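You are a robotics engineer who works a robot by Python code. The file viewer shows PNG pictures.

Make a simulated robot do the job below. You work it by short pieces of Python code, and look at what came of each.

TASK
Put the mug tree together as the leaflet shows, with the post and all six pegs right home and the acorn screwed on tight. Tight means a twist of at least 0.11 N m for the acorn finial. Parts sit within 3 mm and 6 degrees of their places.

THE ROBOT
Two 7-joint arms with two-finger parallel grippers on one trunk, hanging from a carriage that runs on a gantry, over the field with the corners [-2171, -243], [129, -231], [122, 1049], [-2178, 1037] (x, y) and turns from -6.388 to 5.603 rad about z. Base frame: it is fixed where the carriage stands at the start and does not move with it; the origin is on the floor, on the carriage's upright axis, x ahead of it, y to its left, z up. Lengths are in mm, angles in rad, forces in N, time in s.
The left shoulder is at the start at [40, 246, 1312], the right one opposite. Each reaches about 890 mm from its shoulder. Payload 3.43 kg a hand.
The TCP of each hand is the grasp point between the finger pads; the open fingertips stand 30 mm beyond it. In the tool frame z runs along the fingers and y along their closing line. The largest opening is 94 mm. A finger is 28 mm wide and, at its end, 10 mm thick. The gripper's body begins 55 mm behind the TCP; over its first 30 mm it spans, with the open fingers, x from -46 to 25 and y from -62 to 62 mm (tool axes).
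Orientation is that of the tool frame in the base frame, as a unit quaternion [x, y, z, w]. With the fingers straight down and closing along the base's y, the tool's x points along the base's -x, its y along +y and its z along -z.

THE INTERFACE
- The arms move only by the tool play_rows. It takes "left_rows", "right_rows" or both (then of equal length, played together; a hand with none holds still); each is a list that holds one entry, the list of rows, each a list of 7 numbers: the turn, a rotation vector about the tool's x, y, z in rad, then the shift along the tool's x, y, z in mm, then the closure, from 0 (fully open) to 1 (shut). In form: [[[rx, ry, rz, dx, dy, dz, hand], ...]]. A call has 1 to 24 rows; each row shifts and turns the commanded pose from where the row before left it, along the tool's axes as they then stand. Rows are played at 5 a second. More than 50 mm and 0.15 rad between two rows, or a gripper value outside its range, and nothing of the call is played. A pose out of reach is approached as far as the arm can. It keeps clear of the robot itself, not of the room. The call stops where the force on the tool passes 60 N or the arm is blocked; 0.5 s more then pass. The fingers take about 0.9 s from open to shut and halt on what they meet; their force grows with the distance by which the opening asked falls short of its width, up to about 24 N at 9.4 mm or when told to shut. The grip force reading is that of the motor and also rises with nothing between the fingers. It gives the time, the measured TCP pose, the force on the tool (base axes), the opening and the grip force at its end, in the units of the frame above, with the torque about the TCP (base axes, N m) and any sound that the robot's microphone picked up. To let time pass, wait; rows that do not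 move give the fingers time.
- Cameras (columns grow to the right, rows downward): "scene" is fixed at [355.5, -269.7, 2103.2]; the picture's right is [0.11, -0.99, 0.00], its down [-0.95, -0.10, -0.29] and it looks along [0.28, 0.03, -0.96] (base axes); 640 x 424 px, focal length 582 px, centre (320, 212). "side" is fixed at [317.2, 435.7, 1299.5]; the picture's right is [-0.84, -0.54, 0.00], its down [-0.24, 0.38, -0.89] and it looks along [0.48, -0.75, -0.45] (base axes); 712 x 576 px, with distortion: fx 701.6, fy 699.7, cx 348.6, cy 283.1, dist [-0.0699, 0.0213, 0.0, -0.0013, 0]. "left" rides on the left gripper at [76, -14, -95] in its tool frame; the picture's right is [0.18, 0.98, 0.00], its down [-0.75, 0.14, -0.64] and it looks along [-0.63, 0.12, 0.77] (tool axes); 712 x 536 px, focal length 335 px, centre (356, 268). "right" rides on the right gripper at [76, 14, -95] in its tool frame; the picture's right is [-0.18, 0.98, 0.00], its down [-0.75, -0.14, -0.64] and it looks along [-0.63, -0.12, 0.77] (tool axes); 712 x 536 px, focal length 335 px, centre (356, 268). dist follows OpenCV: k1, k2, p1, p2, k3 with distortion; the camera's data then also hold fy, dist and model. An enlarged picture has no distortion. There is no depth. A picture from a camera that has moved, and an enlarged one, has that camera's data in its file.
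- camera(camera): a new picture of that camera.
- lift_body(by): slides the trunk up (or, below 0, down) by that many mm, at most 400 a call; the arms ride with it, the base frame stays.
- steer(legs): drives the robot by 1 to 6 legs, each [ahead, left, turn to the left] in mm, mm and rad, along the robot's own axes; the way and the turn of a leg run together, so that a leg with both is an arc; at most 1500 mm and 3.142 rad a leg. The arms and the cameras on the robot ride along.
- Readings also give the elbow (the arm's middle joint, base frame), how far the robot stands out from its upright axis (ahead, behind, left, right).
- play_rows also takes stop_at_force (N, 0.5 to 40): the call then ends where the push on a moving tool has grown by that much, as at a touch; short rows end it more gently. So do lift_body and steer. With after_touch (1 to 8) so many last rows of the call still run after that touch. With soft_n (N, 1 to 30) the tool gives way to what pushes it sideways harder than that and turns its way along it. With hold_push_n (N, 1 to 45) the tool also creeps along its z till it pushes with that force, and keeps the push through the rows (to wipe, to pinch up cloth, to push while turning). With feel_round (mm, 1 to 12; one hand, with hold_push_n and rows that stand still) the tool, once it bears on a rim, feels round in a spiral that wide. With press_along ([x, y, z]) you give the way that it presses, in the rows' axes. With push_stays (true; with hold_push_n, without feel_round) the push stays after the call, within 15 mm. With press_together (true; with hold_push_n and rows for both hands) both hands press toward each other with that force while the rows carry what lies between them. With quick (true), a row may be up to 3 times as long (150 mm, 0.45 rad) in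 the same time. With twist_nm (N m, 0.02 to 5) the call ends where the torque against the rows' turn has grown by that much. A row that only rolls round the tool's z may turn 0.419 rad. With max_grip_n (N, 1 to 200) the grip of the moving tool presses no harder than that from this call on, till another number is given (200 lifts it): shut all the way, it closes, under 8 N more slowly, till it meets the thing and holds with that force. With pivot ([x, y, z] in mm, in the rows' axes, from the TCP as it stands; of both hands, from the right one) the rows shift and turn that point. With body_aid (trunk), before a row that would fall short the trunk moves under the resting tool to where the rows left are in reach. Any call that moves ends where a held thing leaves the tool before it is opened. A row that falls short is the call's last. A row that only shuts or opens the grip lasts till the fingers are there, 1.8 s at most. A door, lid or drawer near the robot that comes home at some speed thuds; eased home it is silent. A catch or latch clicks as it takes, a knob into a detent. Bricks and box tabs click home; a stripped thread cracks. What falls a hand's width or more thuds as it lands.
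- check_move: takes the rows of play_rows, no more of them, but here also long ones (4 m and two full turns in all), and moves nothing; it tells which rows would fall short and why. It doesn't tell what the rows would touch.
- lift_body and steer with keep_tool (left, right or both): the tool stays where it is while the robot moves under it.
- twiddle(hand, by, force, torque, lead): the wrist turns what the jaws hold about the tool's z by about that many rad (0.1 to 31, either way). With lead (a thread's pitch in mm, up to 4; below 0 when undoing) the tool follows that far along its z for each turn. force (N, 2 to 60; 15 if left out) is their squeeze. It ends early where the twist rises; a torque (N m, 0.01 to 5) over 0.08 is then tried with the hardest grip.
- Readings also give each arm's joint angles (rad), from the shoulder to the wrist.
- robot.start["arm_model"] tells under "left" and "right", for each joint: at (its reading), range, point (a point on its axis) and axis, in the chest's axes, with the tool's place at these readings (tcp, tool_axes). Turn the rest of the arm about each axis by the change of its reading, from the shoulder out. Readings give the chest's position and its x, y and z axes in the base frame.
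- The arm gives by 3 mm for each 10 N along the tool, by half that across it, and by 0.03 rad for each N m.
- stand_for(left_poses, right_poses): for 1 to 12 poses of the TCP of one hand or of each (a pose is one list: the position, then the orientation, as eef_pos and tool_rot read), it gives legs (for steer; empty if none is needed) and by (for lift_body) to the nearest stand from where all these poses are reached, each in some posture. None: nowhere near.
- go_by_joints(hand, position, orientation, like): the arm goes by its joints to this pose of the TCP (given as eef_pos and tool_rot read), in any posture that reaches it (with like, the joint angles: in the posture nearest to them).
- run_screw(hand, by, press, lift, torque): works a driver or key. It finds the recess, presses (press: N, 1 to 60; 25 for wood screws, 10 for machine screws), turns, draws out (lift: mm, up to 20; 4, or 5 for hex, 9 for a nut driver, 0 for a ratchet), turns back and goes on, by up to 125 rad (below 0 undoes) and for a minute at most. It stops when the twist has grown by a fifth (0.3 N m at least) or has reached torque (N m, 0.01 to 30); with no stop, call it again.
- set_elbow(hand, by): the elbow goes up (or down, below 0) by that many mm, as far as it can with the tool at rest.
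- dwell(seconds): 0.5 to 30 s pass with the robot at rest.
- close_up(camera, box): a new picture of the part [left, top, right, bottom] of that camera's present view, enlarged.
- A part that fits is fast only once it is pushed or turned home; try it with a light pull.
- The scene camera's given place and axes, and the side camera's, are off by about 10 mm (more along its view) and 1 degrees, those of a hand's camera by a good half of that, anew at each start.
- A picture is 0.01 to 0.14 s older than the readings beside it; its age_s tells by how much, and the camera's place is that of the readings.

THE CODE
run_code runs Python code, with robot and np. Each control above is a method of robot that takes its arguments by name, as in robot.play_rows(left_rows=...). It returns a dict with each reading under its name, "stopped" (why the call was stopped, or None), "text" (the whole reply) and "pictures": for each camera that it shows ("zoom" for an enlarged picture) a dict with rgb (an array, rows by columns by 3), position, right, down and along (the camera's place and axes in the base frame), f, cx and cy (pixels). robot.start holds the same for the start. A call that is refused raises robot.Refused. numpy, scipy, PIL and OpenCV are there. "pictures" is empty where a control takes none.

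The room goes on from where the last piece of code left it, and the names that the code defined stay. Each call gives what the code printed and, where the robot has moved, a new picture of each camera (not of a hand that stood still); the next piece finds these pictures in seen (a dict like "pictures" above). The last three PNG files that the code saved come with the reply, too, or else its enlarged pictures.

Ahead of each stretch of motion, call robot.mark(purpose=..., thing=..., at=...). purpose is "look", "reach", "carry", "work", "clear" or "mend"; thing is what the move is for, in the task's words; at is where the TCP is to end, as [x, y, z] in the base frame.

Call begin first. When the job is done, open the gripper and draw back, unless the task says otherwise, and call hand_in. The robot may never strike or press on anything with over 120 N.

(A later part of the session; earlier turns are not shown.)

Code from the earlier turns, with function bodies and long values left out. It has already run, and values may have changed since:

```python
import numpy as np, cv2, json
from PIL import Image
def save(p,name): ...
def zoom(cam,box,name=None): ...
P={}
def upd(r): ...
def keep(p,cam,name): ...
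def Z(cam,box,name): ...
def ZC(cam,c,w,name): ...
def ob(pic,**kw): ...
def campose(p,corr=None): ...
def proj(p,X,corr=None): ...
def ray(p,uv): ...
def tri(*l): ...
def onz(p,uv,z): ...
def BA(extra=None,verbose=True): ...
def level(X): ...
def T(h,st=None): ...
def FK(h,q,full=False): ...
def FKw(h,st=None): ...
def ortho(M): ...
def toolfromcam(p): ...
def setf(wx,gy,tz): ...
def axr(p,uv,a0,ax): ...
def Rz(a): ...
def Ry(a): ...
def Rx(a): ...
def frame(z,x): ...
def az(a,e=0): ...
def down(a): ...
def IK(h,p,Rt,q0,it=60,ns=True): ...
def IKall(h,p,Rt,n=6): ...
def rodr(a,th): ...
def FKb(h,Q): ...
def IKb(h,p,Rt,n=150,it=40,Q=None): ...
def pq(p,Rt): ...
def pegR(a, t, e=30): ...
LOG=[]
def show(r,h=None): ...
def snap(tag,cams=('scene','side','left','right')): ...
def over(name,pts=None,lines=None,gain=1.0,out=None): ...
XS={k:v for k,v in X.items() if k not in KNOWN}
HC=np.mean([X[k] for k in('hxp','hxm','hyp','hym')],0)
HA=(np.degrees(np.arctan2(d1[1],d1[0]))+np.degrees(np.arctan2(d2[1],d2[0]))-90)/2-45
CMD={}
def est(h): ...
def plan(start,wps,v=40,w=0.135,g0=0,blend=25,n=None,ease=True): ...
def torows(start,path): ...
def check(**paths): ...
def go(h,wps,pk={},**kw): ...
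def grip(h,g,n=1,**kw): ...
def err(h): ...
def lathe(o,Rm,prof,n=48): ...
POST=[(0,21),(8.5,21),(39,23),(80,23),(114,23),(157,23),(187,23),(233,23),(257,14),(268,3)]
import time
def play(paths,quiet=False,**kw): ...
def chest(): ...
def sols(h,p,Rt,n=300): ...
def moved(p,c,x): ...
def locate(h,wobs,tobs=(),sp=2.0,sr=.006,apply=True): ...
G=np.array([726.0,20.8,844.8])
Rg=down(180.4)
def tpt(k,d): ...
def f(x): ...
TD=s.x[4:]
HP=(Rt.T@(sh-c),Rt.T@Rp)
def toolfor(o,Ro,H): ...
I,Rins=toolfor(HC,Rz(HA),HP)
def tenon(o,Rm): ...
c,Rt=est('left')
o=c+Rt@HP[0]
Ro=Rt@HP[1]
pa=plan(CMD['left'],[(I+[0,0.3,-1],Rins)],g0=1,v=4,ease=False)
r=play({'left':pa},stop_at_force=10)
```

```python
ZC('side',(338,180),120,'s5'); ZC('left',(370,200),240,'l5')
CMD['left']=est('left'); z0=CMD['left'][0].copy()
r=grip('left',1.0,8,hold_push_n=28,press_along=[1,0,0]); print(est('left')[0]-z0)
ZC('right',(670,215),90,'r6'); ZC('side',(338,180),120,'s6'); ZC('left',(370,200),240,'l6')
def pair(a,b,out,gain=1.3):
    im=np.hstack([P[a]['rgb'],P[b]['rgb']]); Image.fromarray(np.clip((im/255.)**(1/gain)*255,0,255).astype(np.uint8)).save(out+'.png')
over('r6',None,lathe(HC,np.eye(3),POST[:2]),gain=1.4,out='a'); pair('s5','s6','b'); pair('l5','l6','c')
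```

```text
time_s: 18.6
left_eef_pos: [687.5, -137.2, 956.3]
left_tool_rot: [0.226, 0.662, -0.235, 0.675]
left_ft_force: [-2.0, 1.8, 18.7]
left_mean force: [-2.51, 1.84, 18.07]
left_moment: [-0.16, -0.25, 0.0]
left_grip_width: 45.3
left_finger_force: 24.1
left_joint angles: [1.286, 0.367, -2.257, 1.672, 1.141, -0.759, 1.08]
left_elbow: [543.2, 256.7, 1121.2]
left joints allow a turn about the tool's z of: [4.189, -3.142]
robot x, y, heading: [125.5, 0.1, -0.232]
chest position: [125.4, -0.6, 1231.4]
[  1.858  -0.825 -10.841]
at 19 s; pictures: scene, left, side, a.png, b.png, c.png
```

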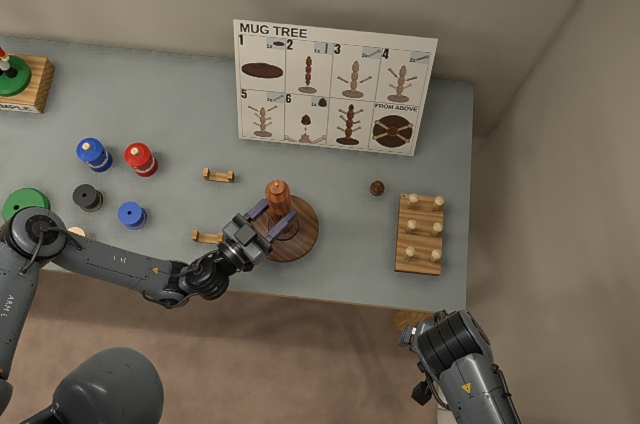

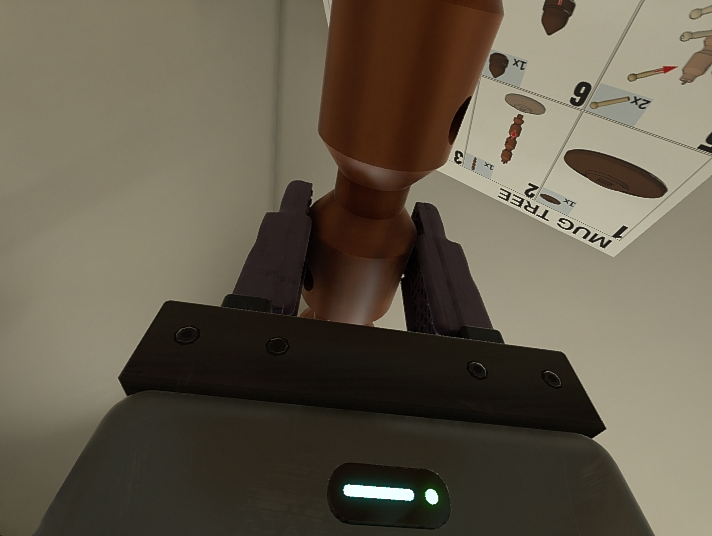

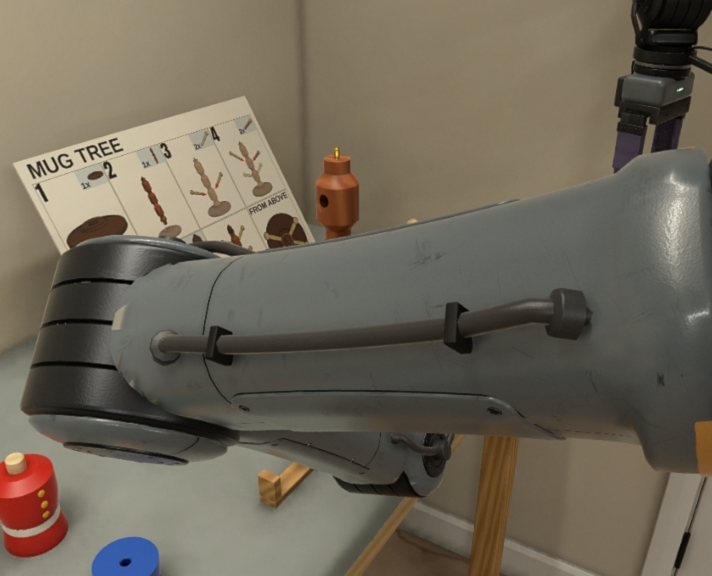

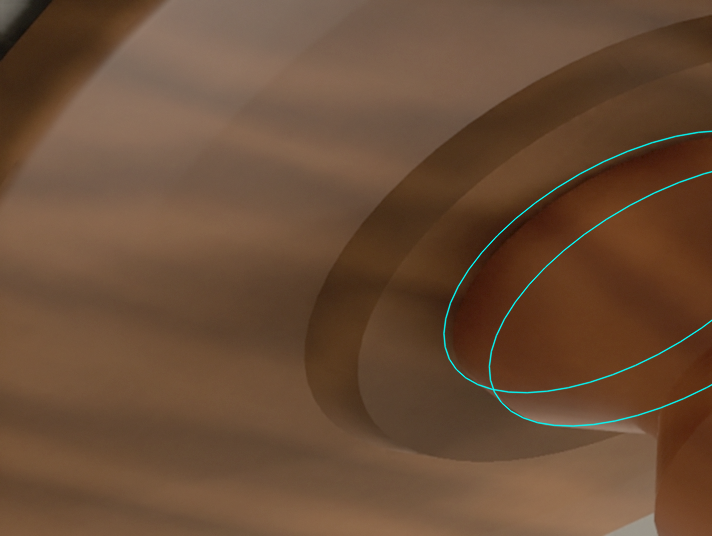

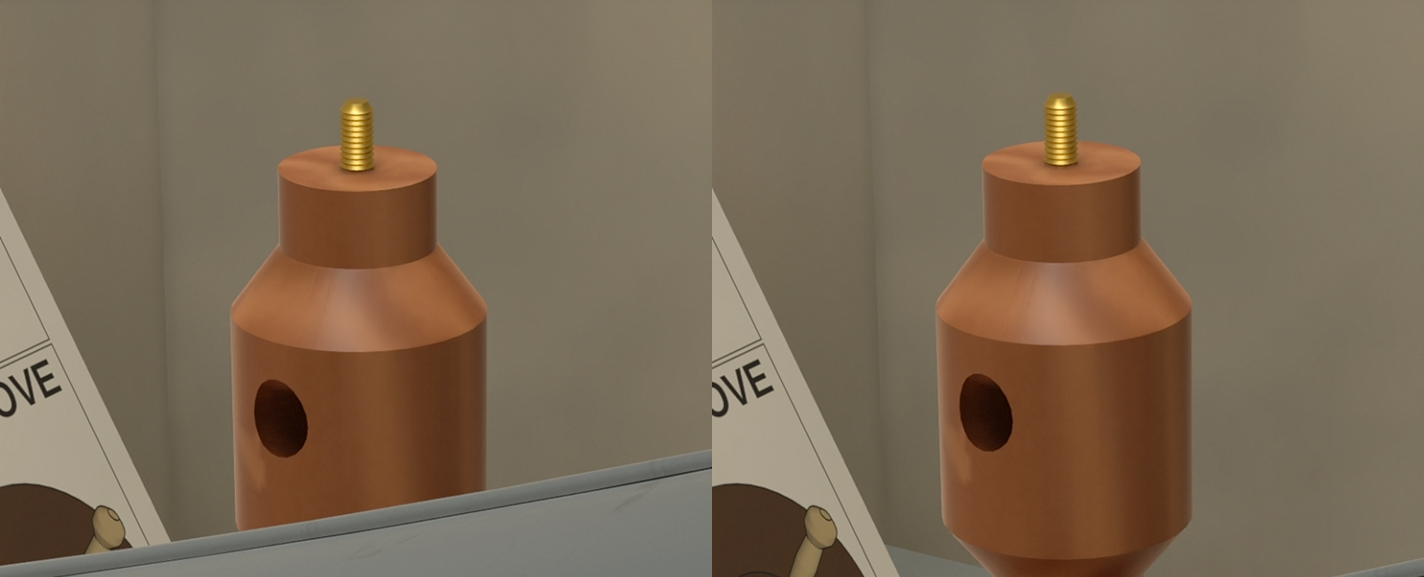

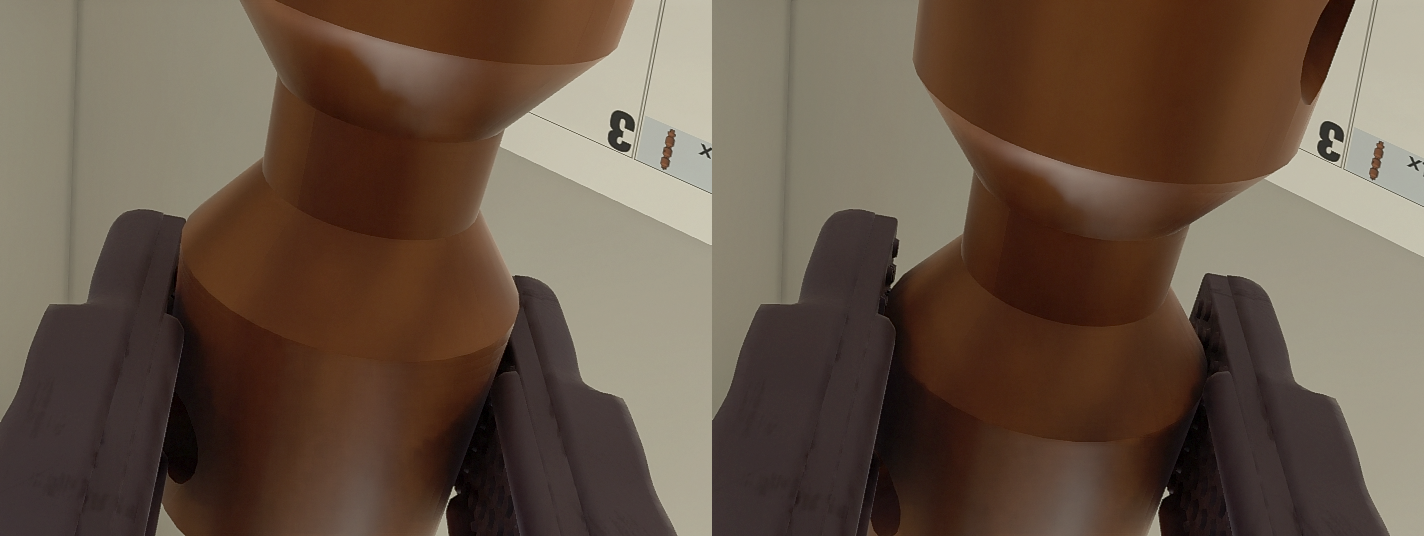

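```python
p,Rm=CMD['left']; tgt=np.array([I[0]+.5,I[1],p[2]+5])
robot.mark(purpose='work',thing='post',at=tgt.tolist())
pa=plan(CMD['left'],[(tgt,Rins)],g0=1,n=3,ease=False)+[(tgt,Rins,1.0)]*3
r=play({'left':pa}); err('left')
ZC('right',(655,205),130,'r7'); ZC('side',(338,180),120,'s7'); ZC('left',(370,200),240,'l7');ZC('right',(670,215),90,'r7b')
pair('r6','r7b','a'); pair('s5','s7','b'); pair('l6','l7','c')
```

```text
time_s: 19.8
left_eef_pos: [682.9, -135.5, 957.1]
left_tool_rot: [0.231, 0.67, -0.229, 0.668]
left_ft_force: [1.5, -1.4, 5.7]
left_mean force: [2.08, -1.55, 6.3]
left_moment: [-0.27, -0.1, 0.0]
left_grip_width: 45.4
left_finger_force: 23.2
left_joint angles: [1.232, 0.414, -2.162, 1.707, 1.077, -0.735, 1.025]
left_elbow: [532.4, 274.5, 1108.8]
left joints allow a turn about the tool's z of: [4.189, -3.142]
robot x, y, heading: [125.5, 0.1, -0.232]
chest position: [125.2, -0.8, 1231.8]
left pos [ 683.661 -135.587  956.695] vs cmd [-0.773  0.455 -5.295] [0.242 0.108 0.076]
at 20 s; pictures: scene, left, side, a.png, b.png, c.png
```

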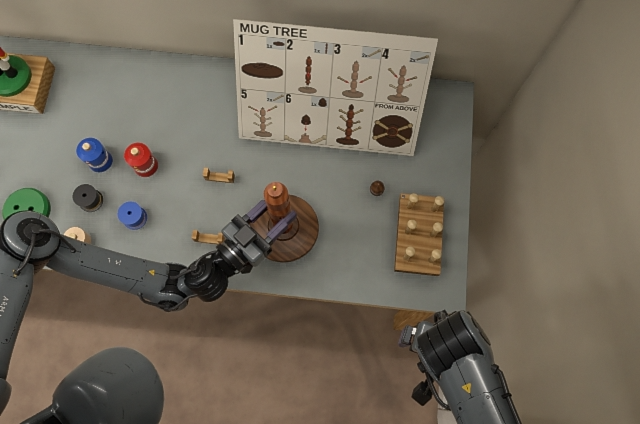

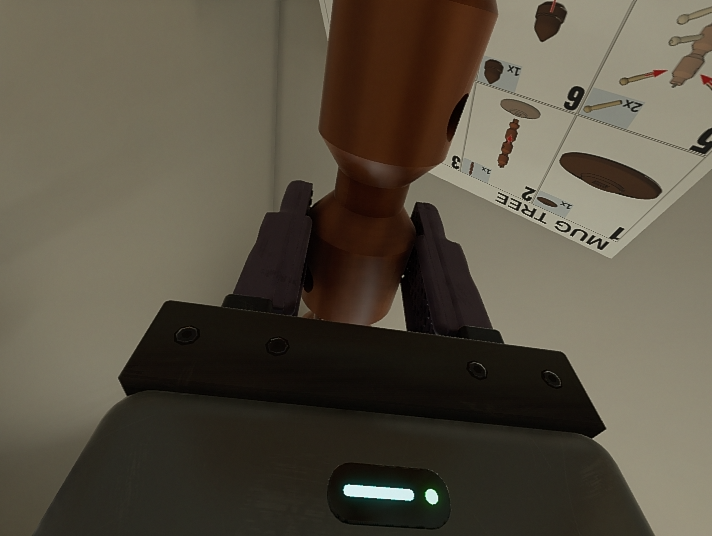

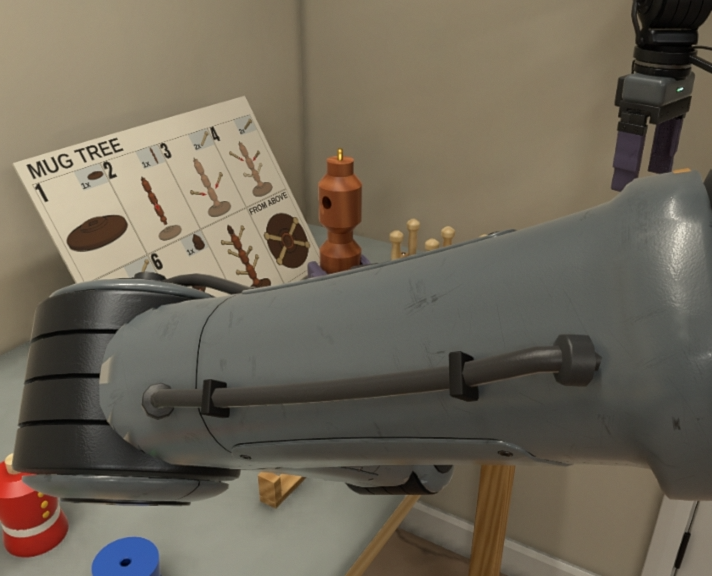

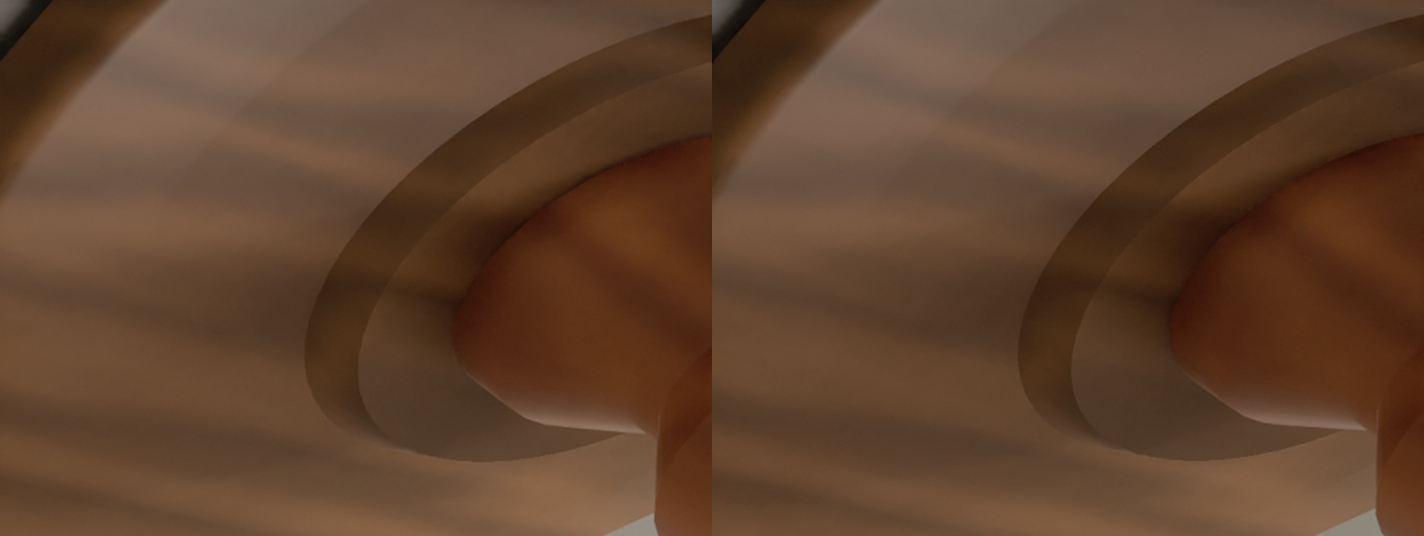

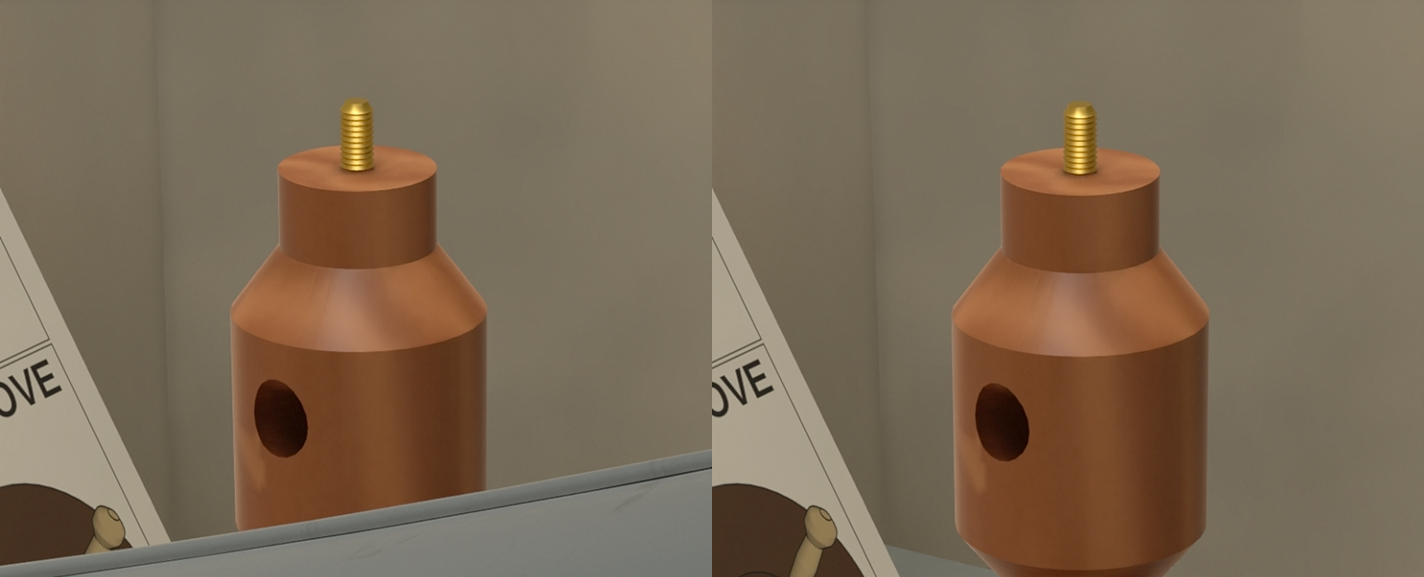

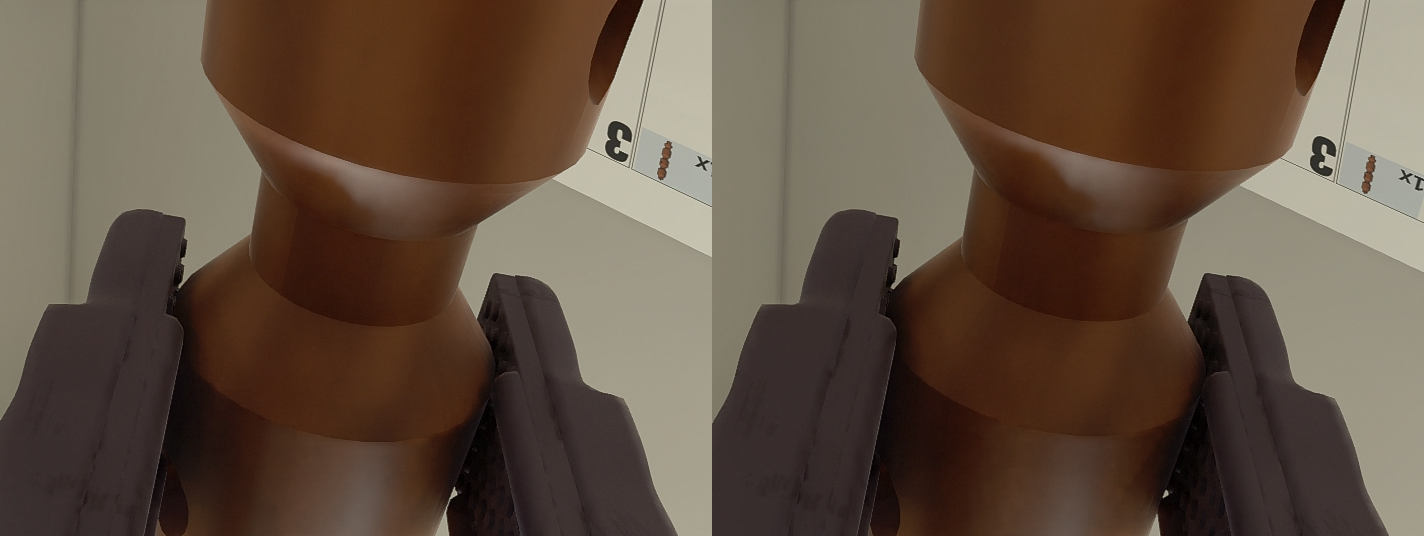

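```python
p,Rm=est('left'); CMD['left']=(p-[0.3,-.2,2.0],Rins); tgt=CMD['left'][0]+[1,-.7,8]
robot.mark(purpose='work',thing='post',at=tgt.tolist())
pa=plan(CMD['left'],[(tgt,Rins)],g0=1,n=3,ease=False)+[(tgt,Rins,1.0)]*3
r=play({'left':pa}); err('left')
ZC('right',(655,205),130,'r8'); ZC('side',(338,180),120,'s8'); ZC('left',(370,200),240,'l8')
pair('r7','r8','a'); pair('s7','s8','b'); pair('l7','l8','c')
```

```text
time_s: 21.1
left_eef_pos: [681.4, -135.5, 960.5]
left_tool_rot: [0.234, 0.674, -0.226, 0.663]
left_ft_force: [-0.6, 0.4, -1.4]
left_mean force: [-0.19, -0.4, -2.25]
left_moment: [0.03, 0.02, -0.03]
left_grip_width: 45.4
left_finger_force: 23.3
left_joint angles: [1.244, 0.426, -2.155, 1.731, 1.051, -0.749, 1.026]
left_elbow: [534.7, 272.2, 1112.5]
left joints allow a turn about the tool's z of: [4.189, -3.142]
robot x, y, heading: [125.5, 0.1, -0.232]
chest position: [125.4, -0.8, 1232.3]
left pos [ 681.589 -135.324  960.159] vs cmd [-2.773  0.763 -2.537] [0.97  0.658 0.069]
at 21 s; pictures: scene, left, side, a.png, b.png, c.png
```

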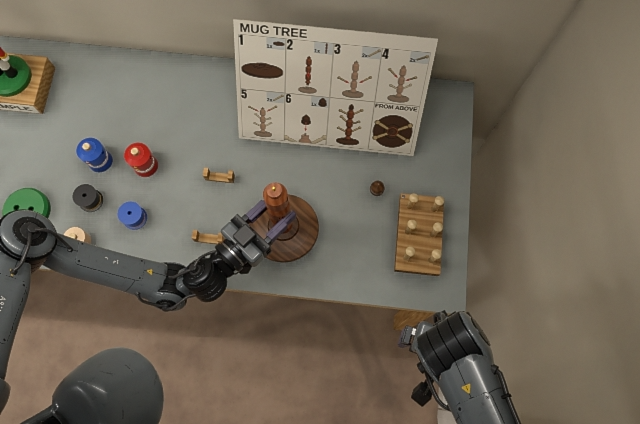

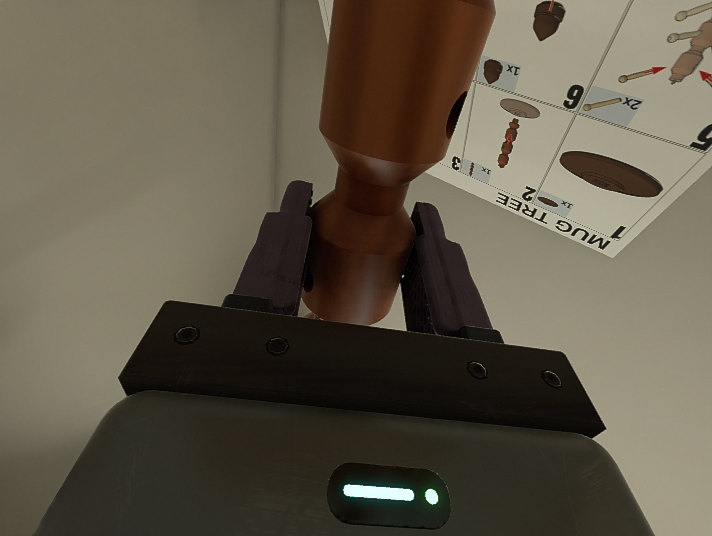

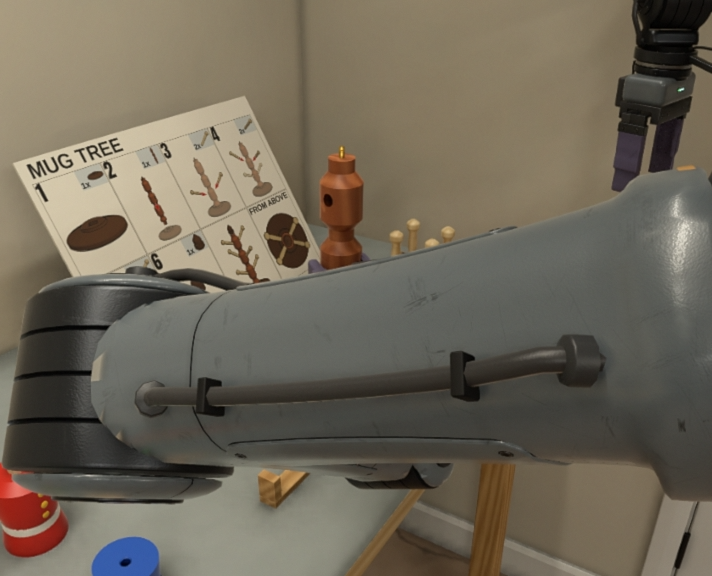

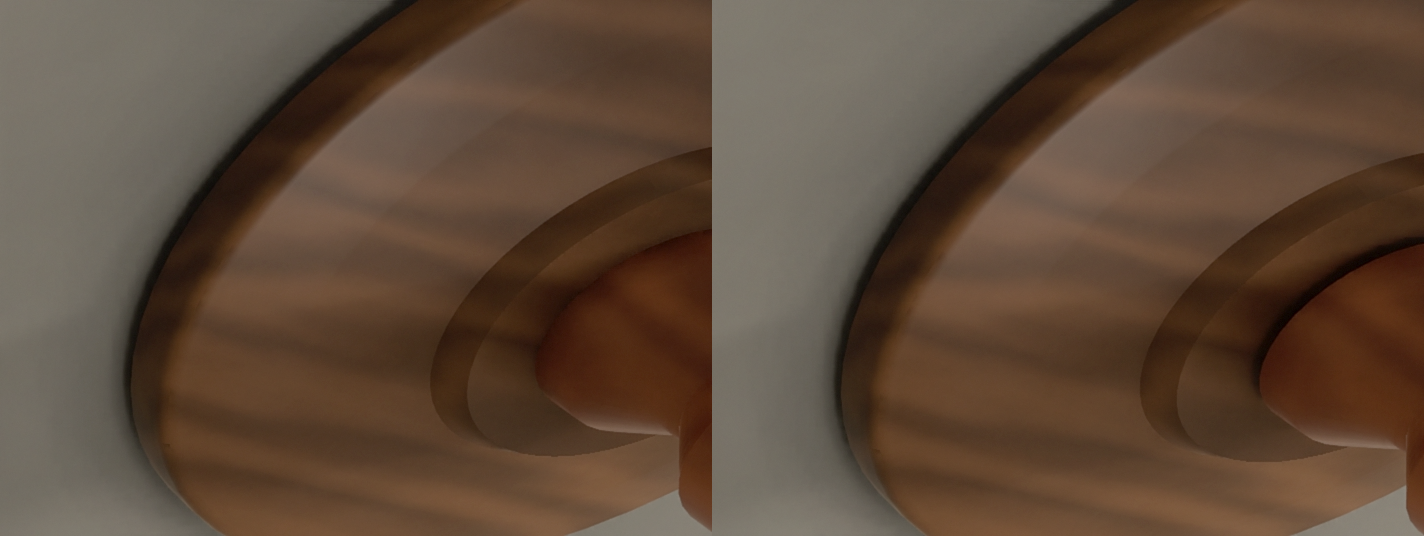

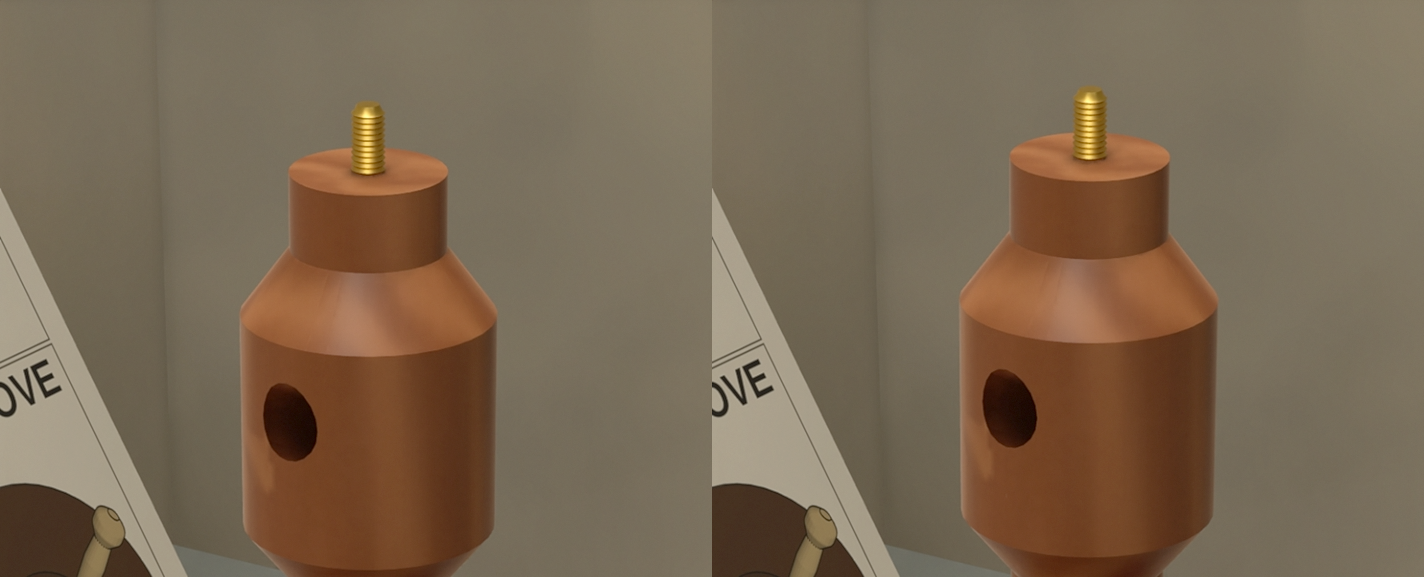

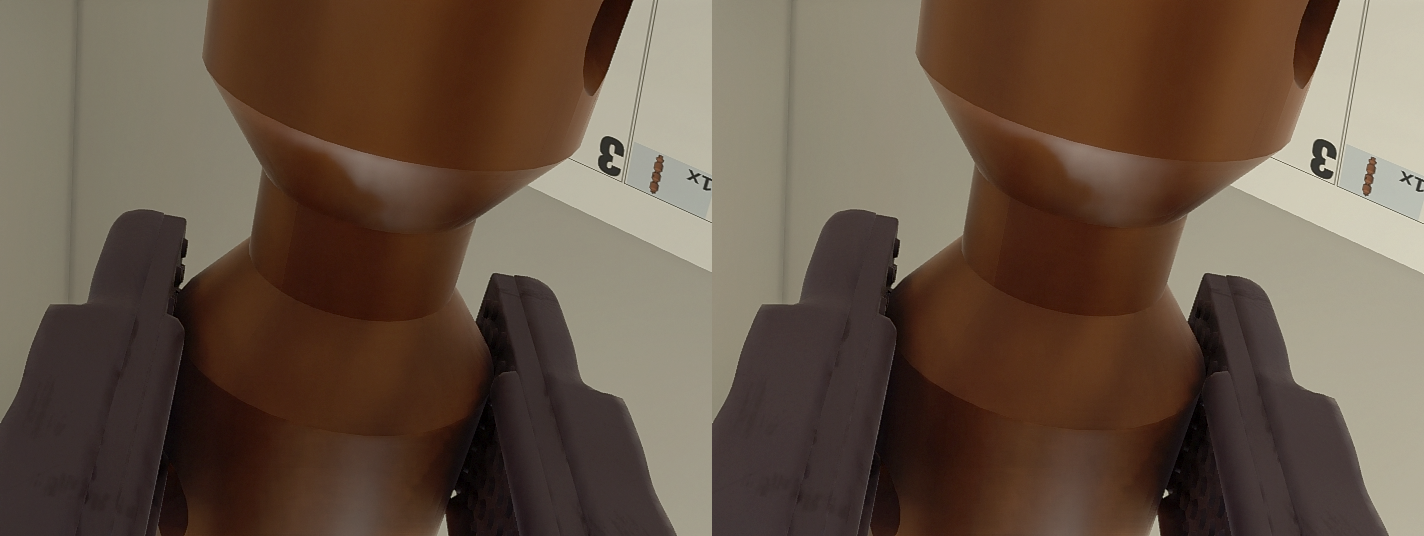

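```python
ZC('scene',(284,227),106,'c8'); pair('sc_base','c8','a')
a=cv2.cvtColor(P['sc_base']['rgb'].astype(np.uint8),cv2.COLOR_RGB2GRAY).astype(np.float32); b=cv2.cvtColor(P['c8']['rgb'].astype(np.uint8),cv2.COLOR_RGB2GRAY).astype(np.float32)
Image.fromarray(np.clip(128+4*(a/a[:,560:].mean()-b/b[:,560:].mean())*a[:,560:].mean(),0,255).astype(np.uint8)).save('b.png')
for l in LOG[-4:]: print({k:v for k,v in l.items() if not k.startswith(('left_','right_','text','chest'))})
```

```text
{'stopped': None, 'time_s': 16.6, "left joints allow a turn about the tool's z of": [4.189, -3.142], 'trunk travel left (down, up)': [-465.0, 316.0], 'robot x, y, heading': [125.5, 0.1, -0.232], 'stands out': [616.0, 94.0, 430.0, 600.0]}
{'stopped': None, 'time_s': 18.6, "left joints allow a turn about the tool's z of": [4.189, -3.142], 'trunk travel left (down, up)': [-465.0, 316.0], 'robot x, y, heading': [125.5, 0.1, -0.232], 'stands out': [619.0, 94.0, 425.0, 600.0]}
{'stopped': None, 'time_s': 19.8, "left joints allow a turn about the tool's z of": [4.189, -3.142], 'trunk travel left (down, up)': [-465.0, 316.0], 'robot x, y, heading': [125.5, 0.1, -0.232], 'stands out': [615.0, 94.0, 438.0, 601.0]}
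{'stopped': None, 'time_s': 21.1, "left joints allow a turn about the tool's z of": [4.189, -3.142], 'trunk travel left (down, up)': [-465.0, 316.0], 'robot x, y, heading': [125.5, 0.1, -0.232], 'stands out': [614.0, 94.0, 441.0, 600.0]}
at 21 s; pictures: c8.png, a.png, b.png
```

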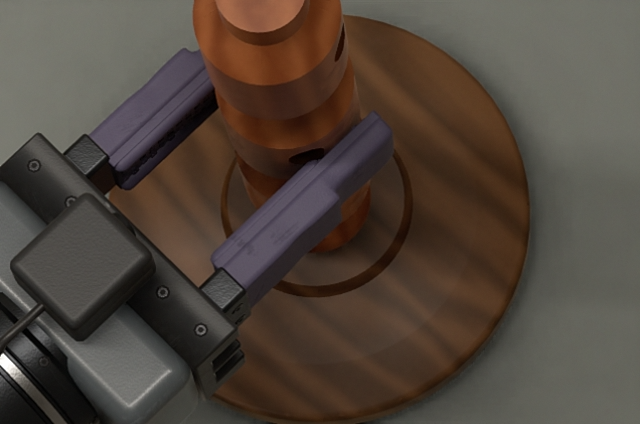

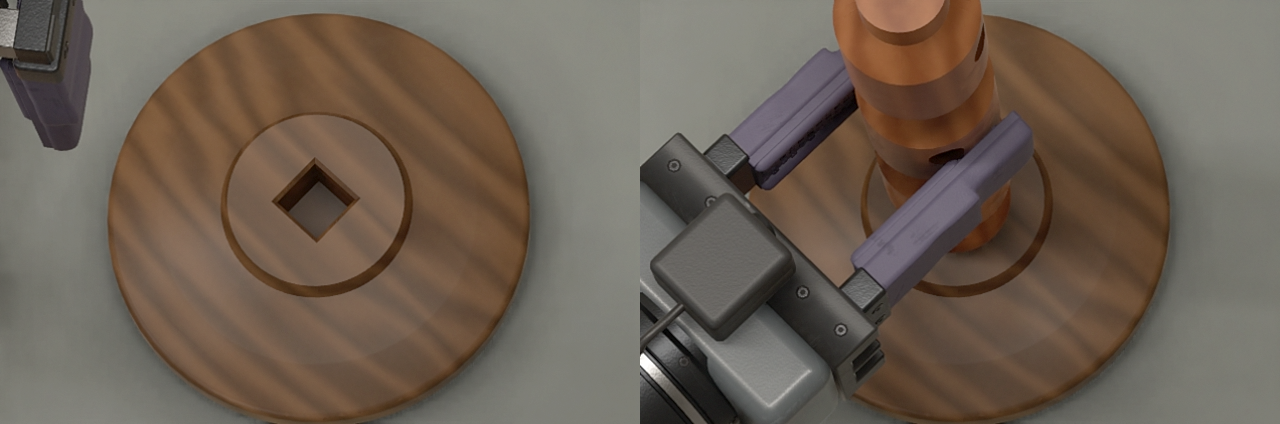

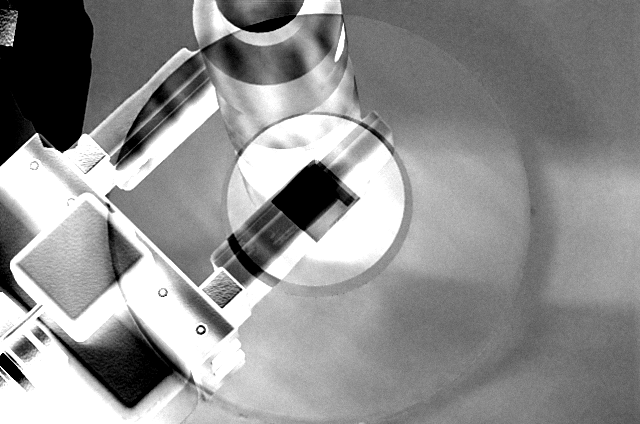

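```python
def gold(name):
    im=P[name]['rgb'].astype(np.uint8); hsv=cv2.cvtColor(im,cv2.COLOR_RGB2HSV)
    m=((hsv[...,0]>=18)&(hsv[...,0]<=30)&(hsv[...,1]>110)).astype(np.uint8); n,l,st,ce=cv2.connectedComponentsWithStats(m); i=1+np.argmax(st[1:,4]); return st[i],ce[i]
ZC('scene',(280,205),110,'c8b')
for n in('s5','s6','s7','s8'): print(n,gold(n))
top=lathe(HC,np.eye(3),[(233,23),(257,14),(269,2)])
print(proj('s8',HC+[0,0,257]),proj('s8',HC+[0,0,269]),proj('c8b',HC+[0,0,269]))
over('s5',None,top,out='a'); over('c8b',out='b'); print(est('left'))
```

```text
s5 (array([ 339,   97,   35,   74, 2206], dtype=int32), array([356.198, 132.855]))
s6 (array([ 331,   92,   35,   74, 2160], dtype=int32), array([347.894, 127.402]))
s7 (array([ 351,  100,   34,   75, 2205], dtype=int32), array([367.378, 136.115]))
s8 (array([ 361,   85,   34,   75, 2197], dtype=int32), array([377.143, 120.917]))
[365.143 164.311] [364.81   97.635] [287.348  99.505]
(array([ 681.589, -135.324,  960.159]), array([[-0.011,  0.615,  0.788],
       [ 0.017,  0.788, -0.615],
       [-1.   ,  0.007, -0.019]]))
at 21 s; pictures: c8b.png, a.png, b.png
```

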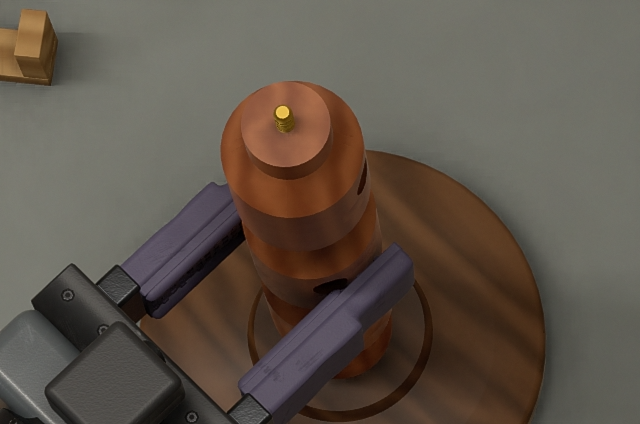

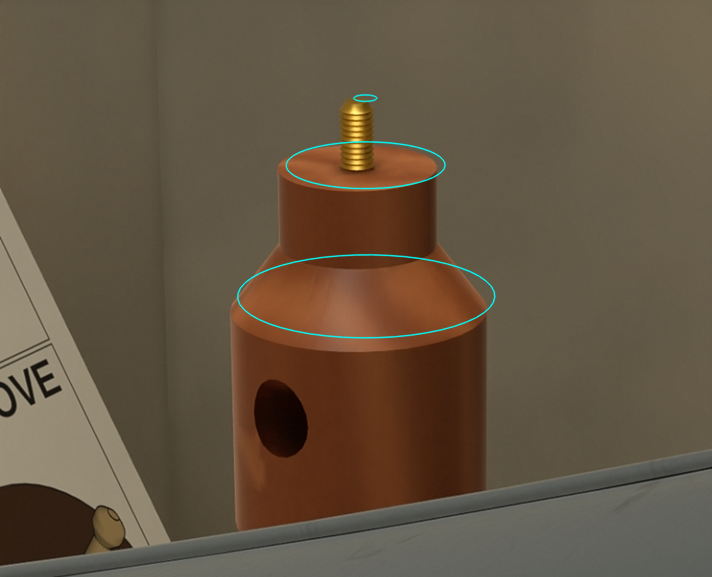

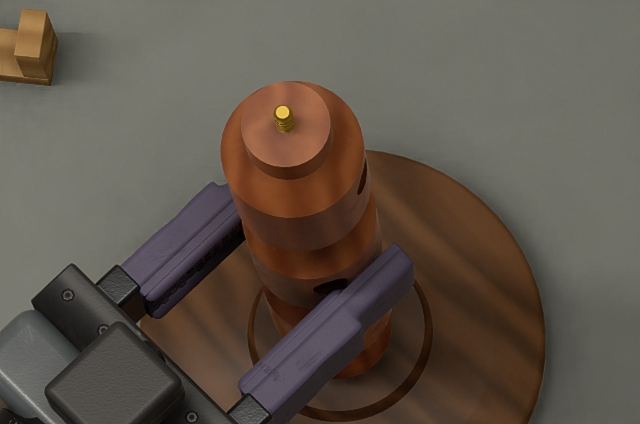

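```python
st=tri(('c8b',(282.5,113)),('s8',(378,88))); print(st-HC)
o=HC+[0,0,2.8]; a=(st-o)/np.linalg.norm(st-o)
c,Rt=est('left'); Ro=frame(a,(Rt@HP[1])[:,0]); HP=(Rt.T@(o-c),Rt.T@Ro); CMD['left']=(c,Rt)
I,Rins=toolfor(HC,Rz(HA),HP); print(I,Rins)
robot.mark(purpose='mend',thing='post',at=I.tolist())
pa=plan(CMD['left'],[(I+[0,0,9],Rins),(I+[0,0,27],Rins)],g0=1,v=8,blend=0)+plan((I+[0,0,27],Rins),[(I+[0,0,1.2],Rins)],g0=1,v=5)
r=play({'left':pa+[pa[-1]]*2},stop_at_force=10); err('left')
ZC('side',(338,180),120,'s9'); print(gold('s9')); ZC('right',(655,205),130,'r9')
```

```text
[ -4.458   1.054 271.315]
[ 683.679 -135.805  957.587] [[-0.027  0.616  0.787]
 [ 0.021  0.788 -0.616]
 [-0.999 -0.    -0.035]]
time_s: 24.3
left_eef_pos: [683.3, -134.9, 960.3]
left_tool_rot: [0.234, 0.682, -0.225, 0.655]
left_ft_force: [1.3, 0.2, -1.6]
left_mean force: [-0.03, -0.08, -2.16]
left_moment: [-0.02, -0.07, 0.01]
left_grip_width: 45.4
left_finger_force: 24.0
left_joint angles: [1.246, 0.436, -2.138, 1.737, 1.005, -0.756, 1.052]
left_elbow: [537.8, 278.0, 1114.2]
left joints allow a turn about the tool's z of: [4.363, -3.142]
robot x, y, heading: [125.5, 0.1, -0.232]
chest position: [125.5, -0.8, 1232.2]
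left pos [ 684.007 -135.873  959.382] vs cmd [ 0.329 -0.068  0.595] [0.183 0.249 0.105]
(array([ 342,   84,   35,   74, 2204], dtype=int32), array([358.961, 119.575]))
at 24 s; pictures: scene, left, side, s9.png, r9.png
```

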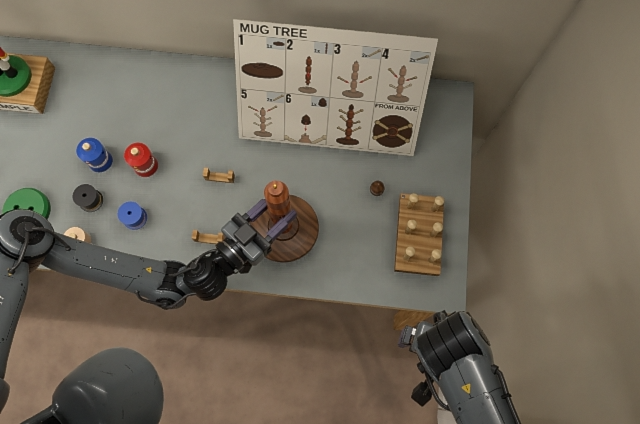

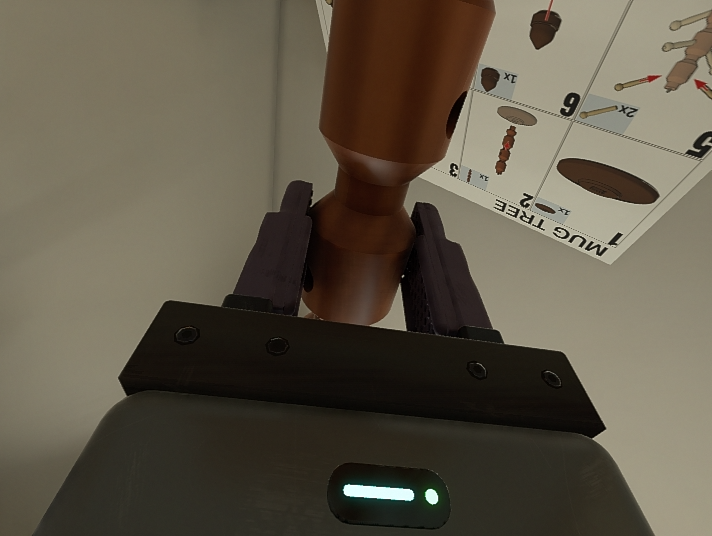

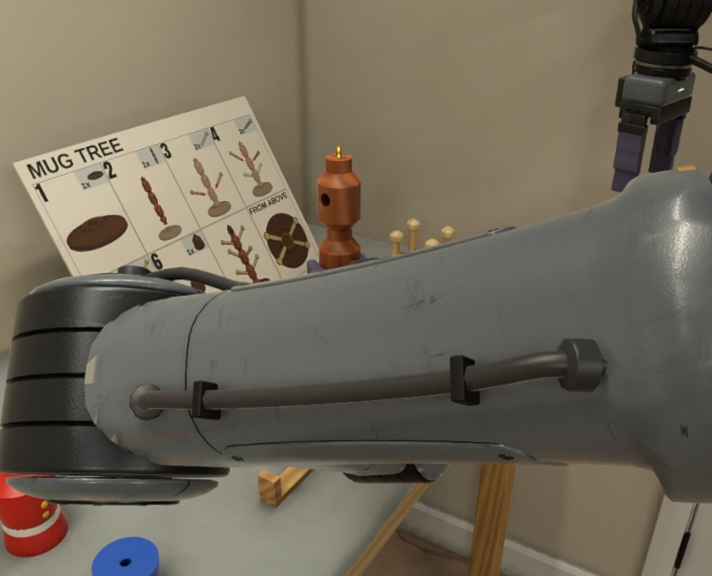

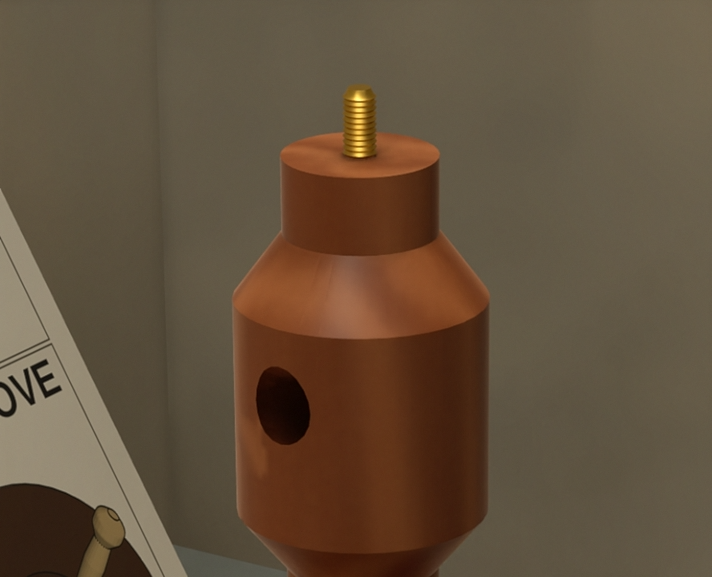

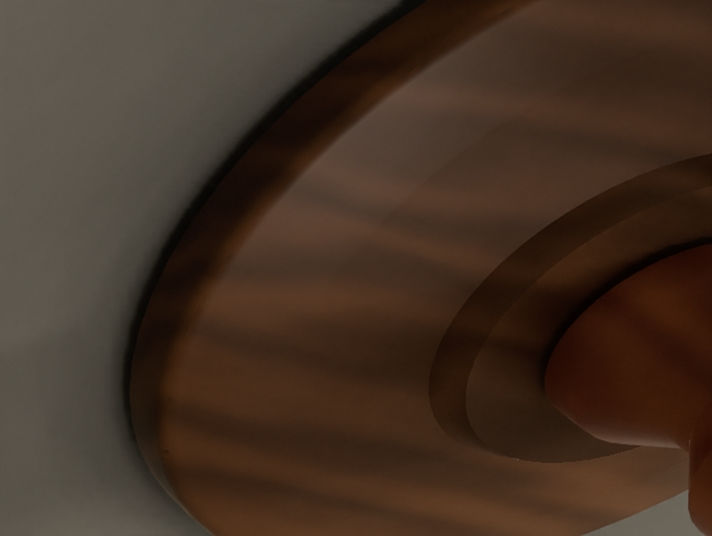

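```python
robot.mark(purpose='work',thing='post',at=I.tolist())
C0=CMD['left']; tgt=C0[0]+[-2.2,.9,-9]
pa=plan(C0,[(C0[0]+[-.4,0,-2.5],Rins),(tgt,Rins)],g0=1,v=1.5,blend=0,ease=False)
r=play({'left':pa+[pa[-1]]*4}); err('left')
ZC('side',(338,180),120,'s10'); print(gold('s10')); ZC('right',(655,205),130,'r10')
```

```text
time_s: 26.6
left_eef_pos: [684.8, -136.1, 956.4]
left_tool_rot: [0.233, 0.679, -0.227, 0.659]
left_ft_force: [-0.2, 3.0, 12.2]
left_mean force: [-0.46, 2.79, 12.99]
left_moment: [0.07, -0.04, 0.04]
left_grip_width: 45.4
left_finger_force: 23.7
left_joint angles: [1.23, 0.429, -2.138, 1.723, 1.028, -0.744, 1.04]
left_elbow: [534.3, 276.3, 1111.4]
left joints allow a turn about the tool's z of: [4.189, -3.142]
robot x, y, heading: [125.5, 0.1, -0.232]
chest position: [126.8, -0.3, 1233.7]
left pos [ 684.748 -136.184  956.482] vs cmd [ 3.269 -1.28   6.695] [-0.213 -0.208  0.114]
(array([ 341,   98,   35,   74, 2168], dtype=int32), array([357.862, 133.7  ]))
at 27 s; pictures: scene, left, side, s10.png, r10.png
```

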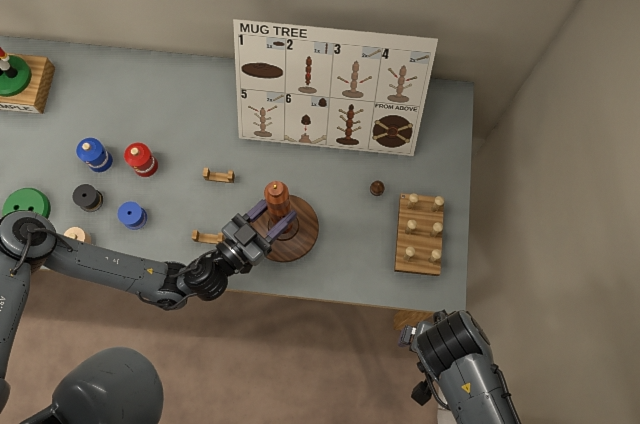

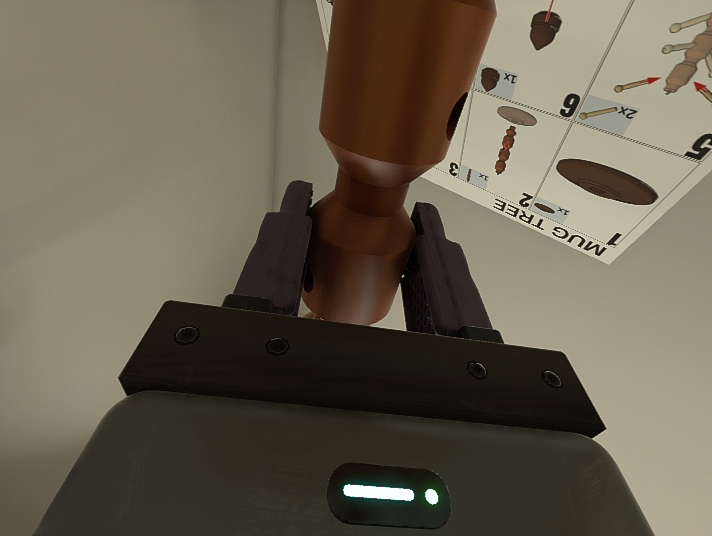

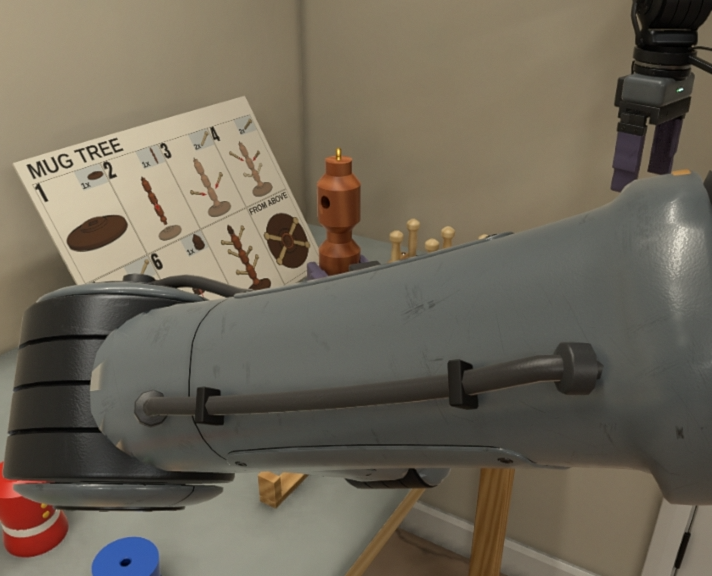

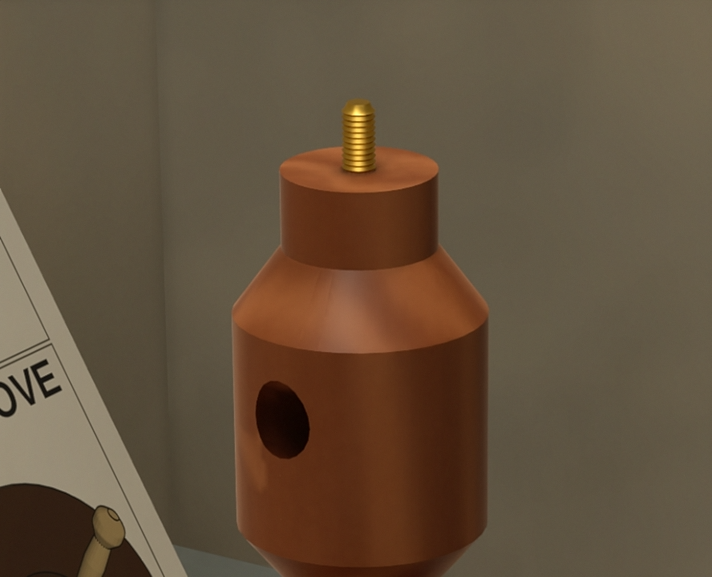

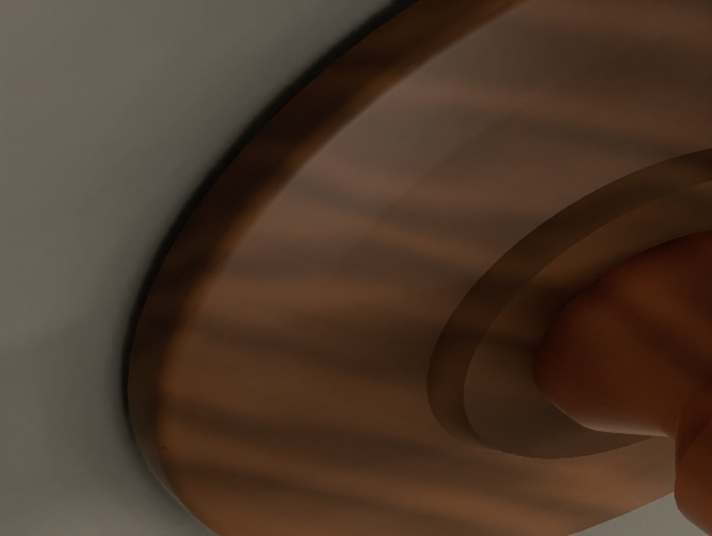

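```python
pa=plan(CMD['left'],[(C0[0]+[0,0,-.7],Rins)],g0=1,v=3)
r=play({'left':pa+[pa[-1]]*4}); err('left')
ZC('side',(338,180),120,'s11'); print(gold('s11')); ZC('right',(655,205),130,'r11'); pair('r10','r11','a',1.5)
```

```text
time_s: 28.5
left_eef_pos: [685.7, -136.8, 956.6]
left_tool_rot: [0.234, 0.681, -0.226, 0.656]
left_ft_force: [0.8, -0.7, -2.3]
left_mean force: [0.64, -0.64, -2.35]
left_moment: [-0.04, -0.08, -0.04]
left_grip_width: 45.4
left_finger_force: 23.2
left_joint angles: [1.253, 0.429, -2.149, 1.73, 1.009, -0.757, 1.061]
left_elbow: [535.8, 276.2, 1119.6]
left joints allow a turn about the tool's z of: [4.363, -3.142]
robot x, y, heading: [125.5, 0.1, -0.232]
chest position: [126.8, -1.9, 1232.0]
left pos [ 685.687 -136.304  957.295] vs cmd [ 2.008 -0.499 -0.793] [0.129 0.137 0.056]
(array([ 340,   90,   35,   74, 2187], dtype=int32), array([356.636, 125.759]))
at 29 s; pictures: scene, left, side, s11.png, r11.png, a.png
```

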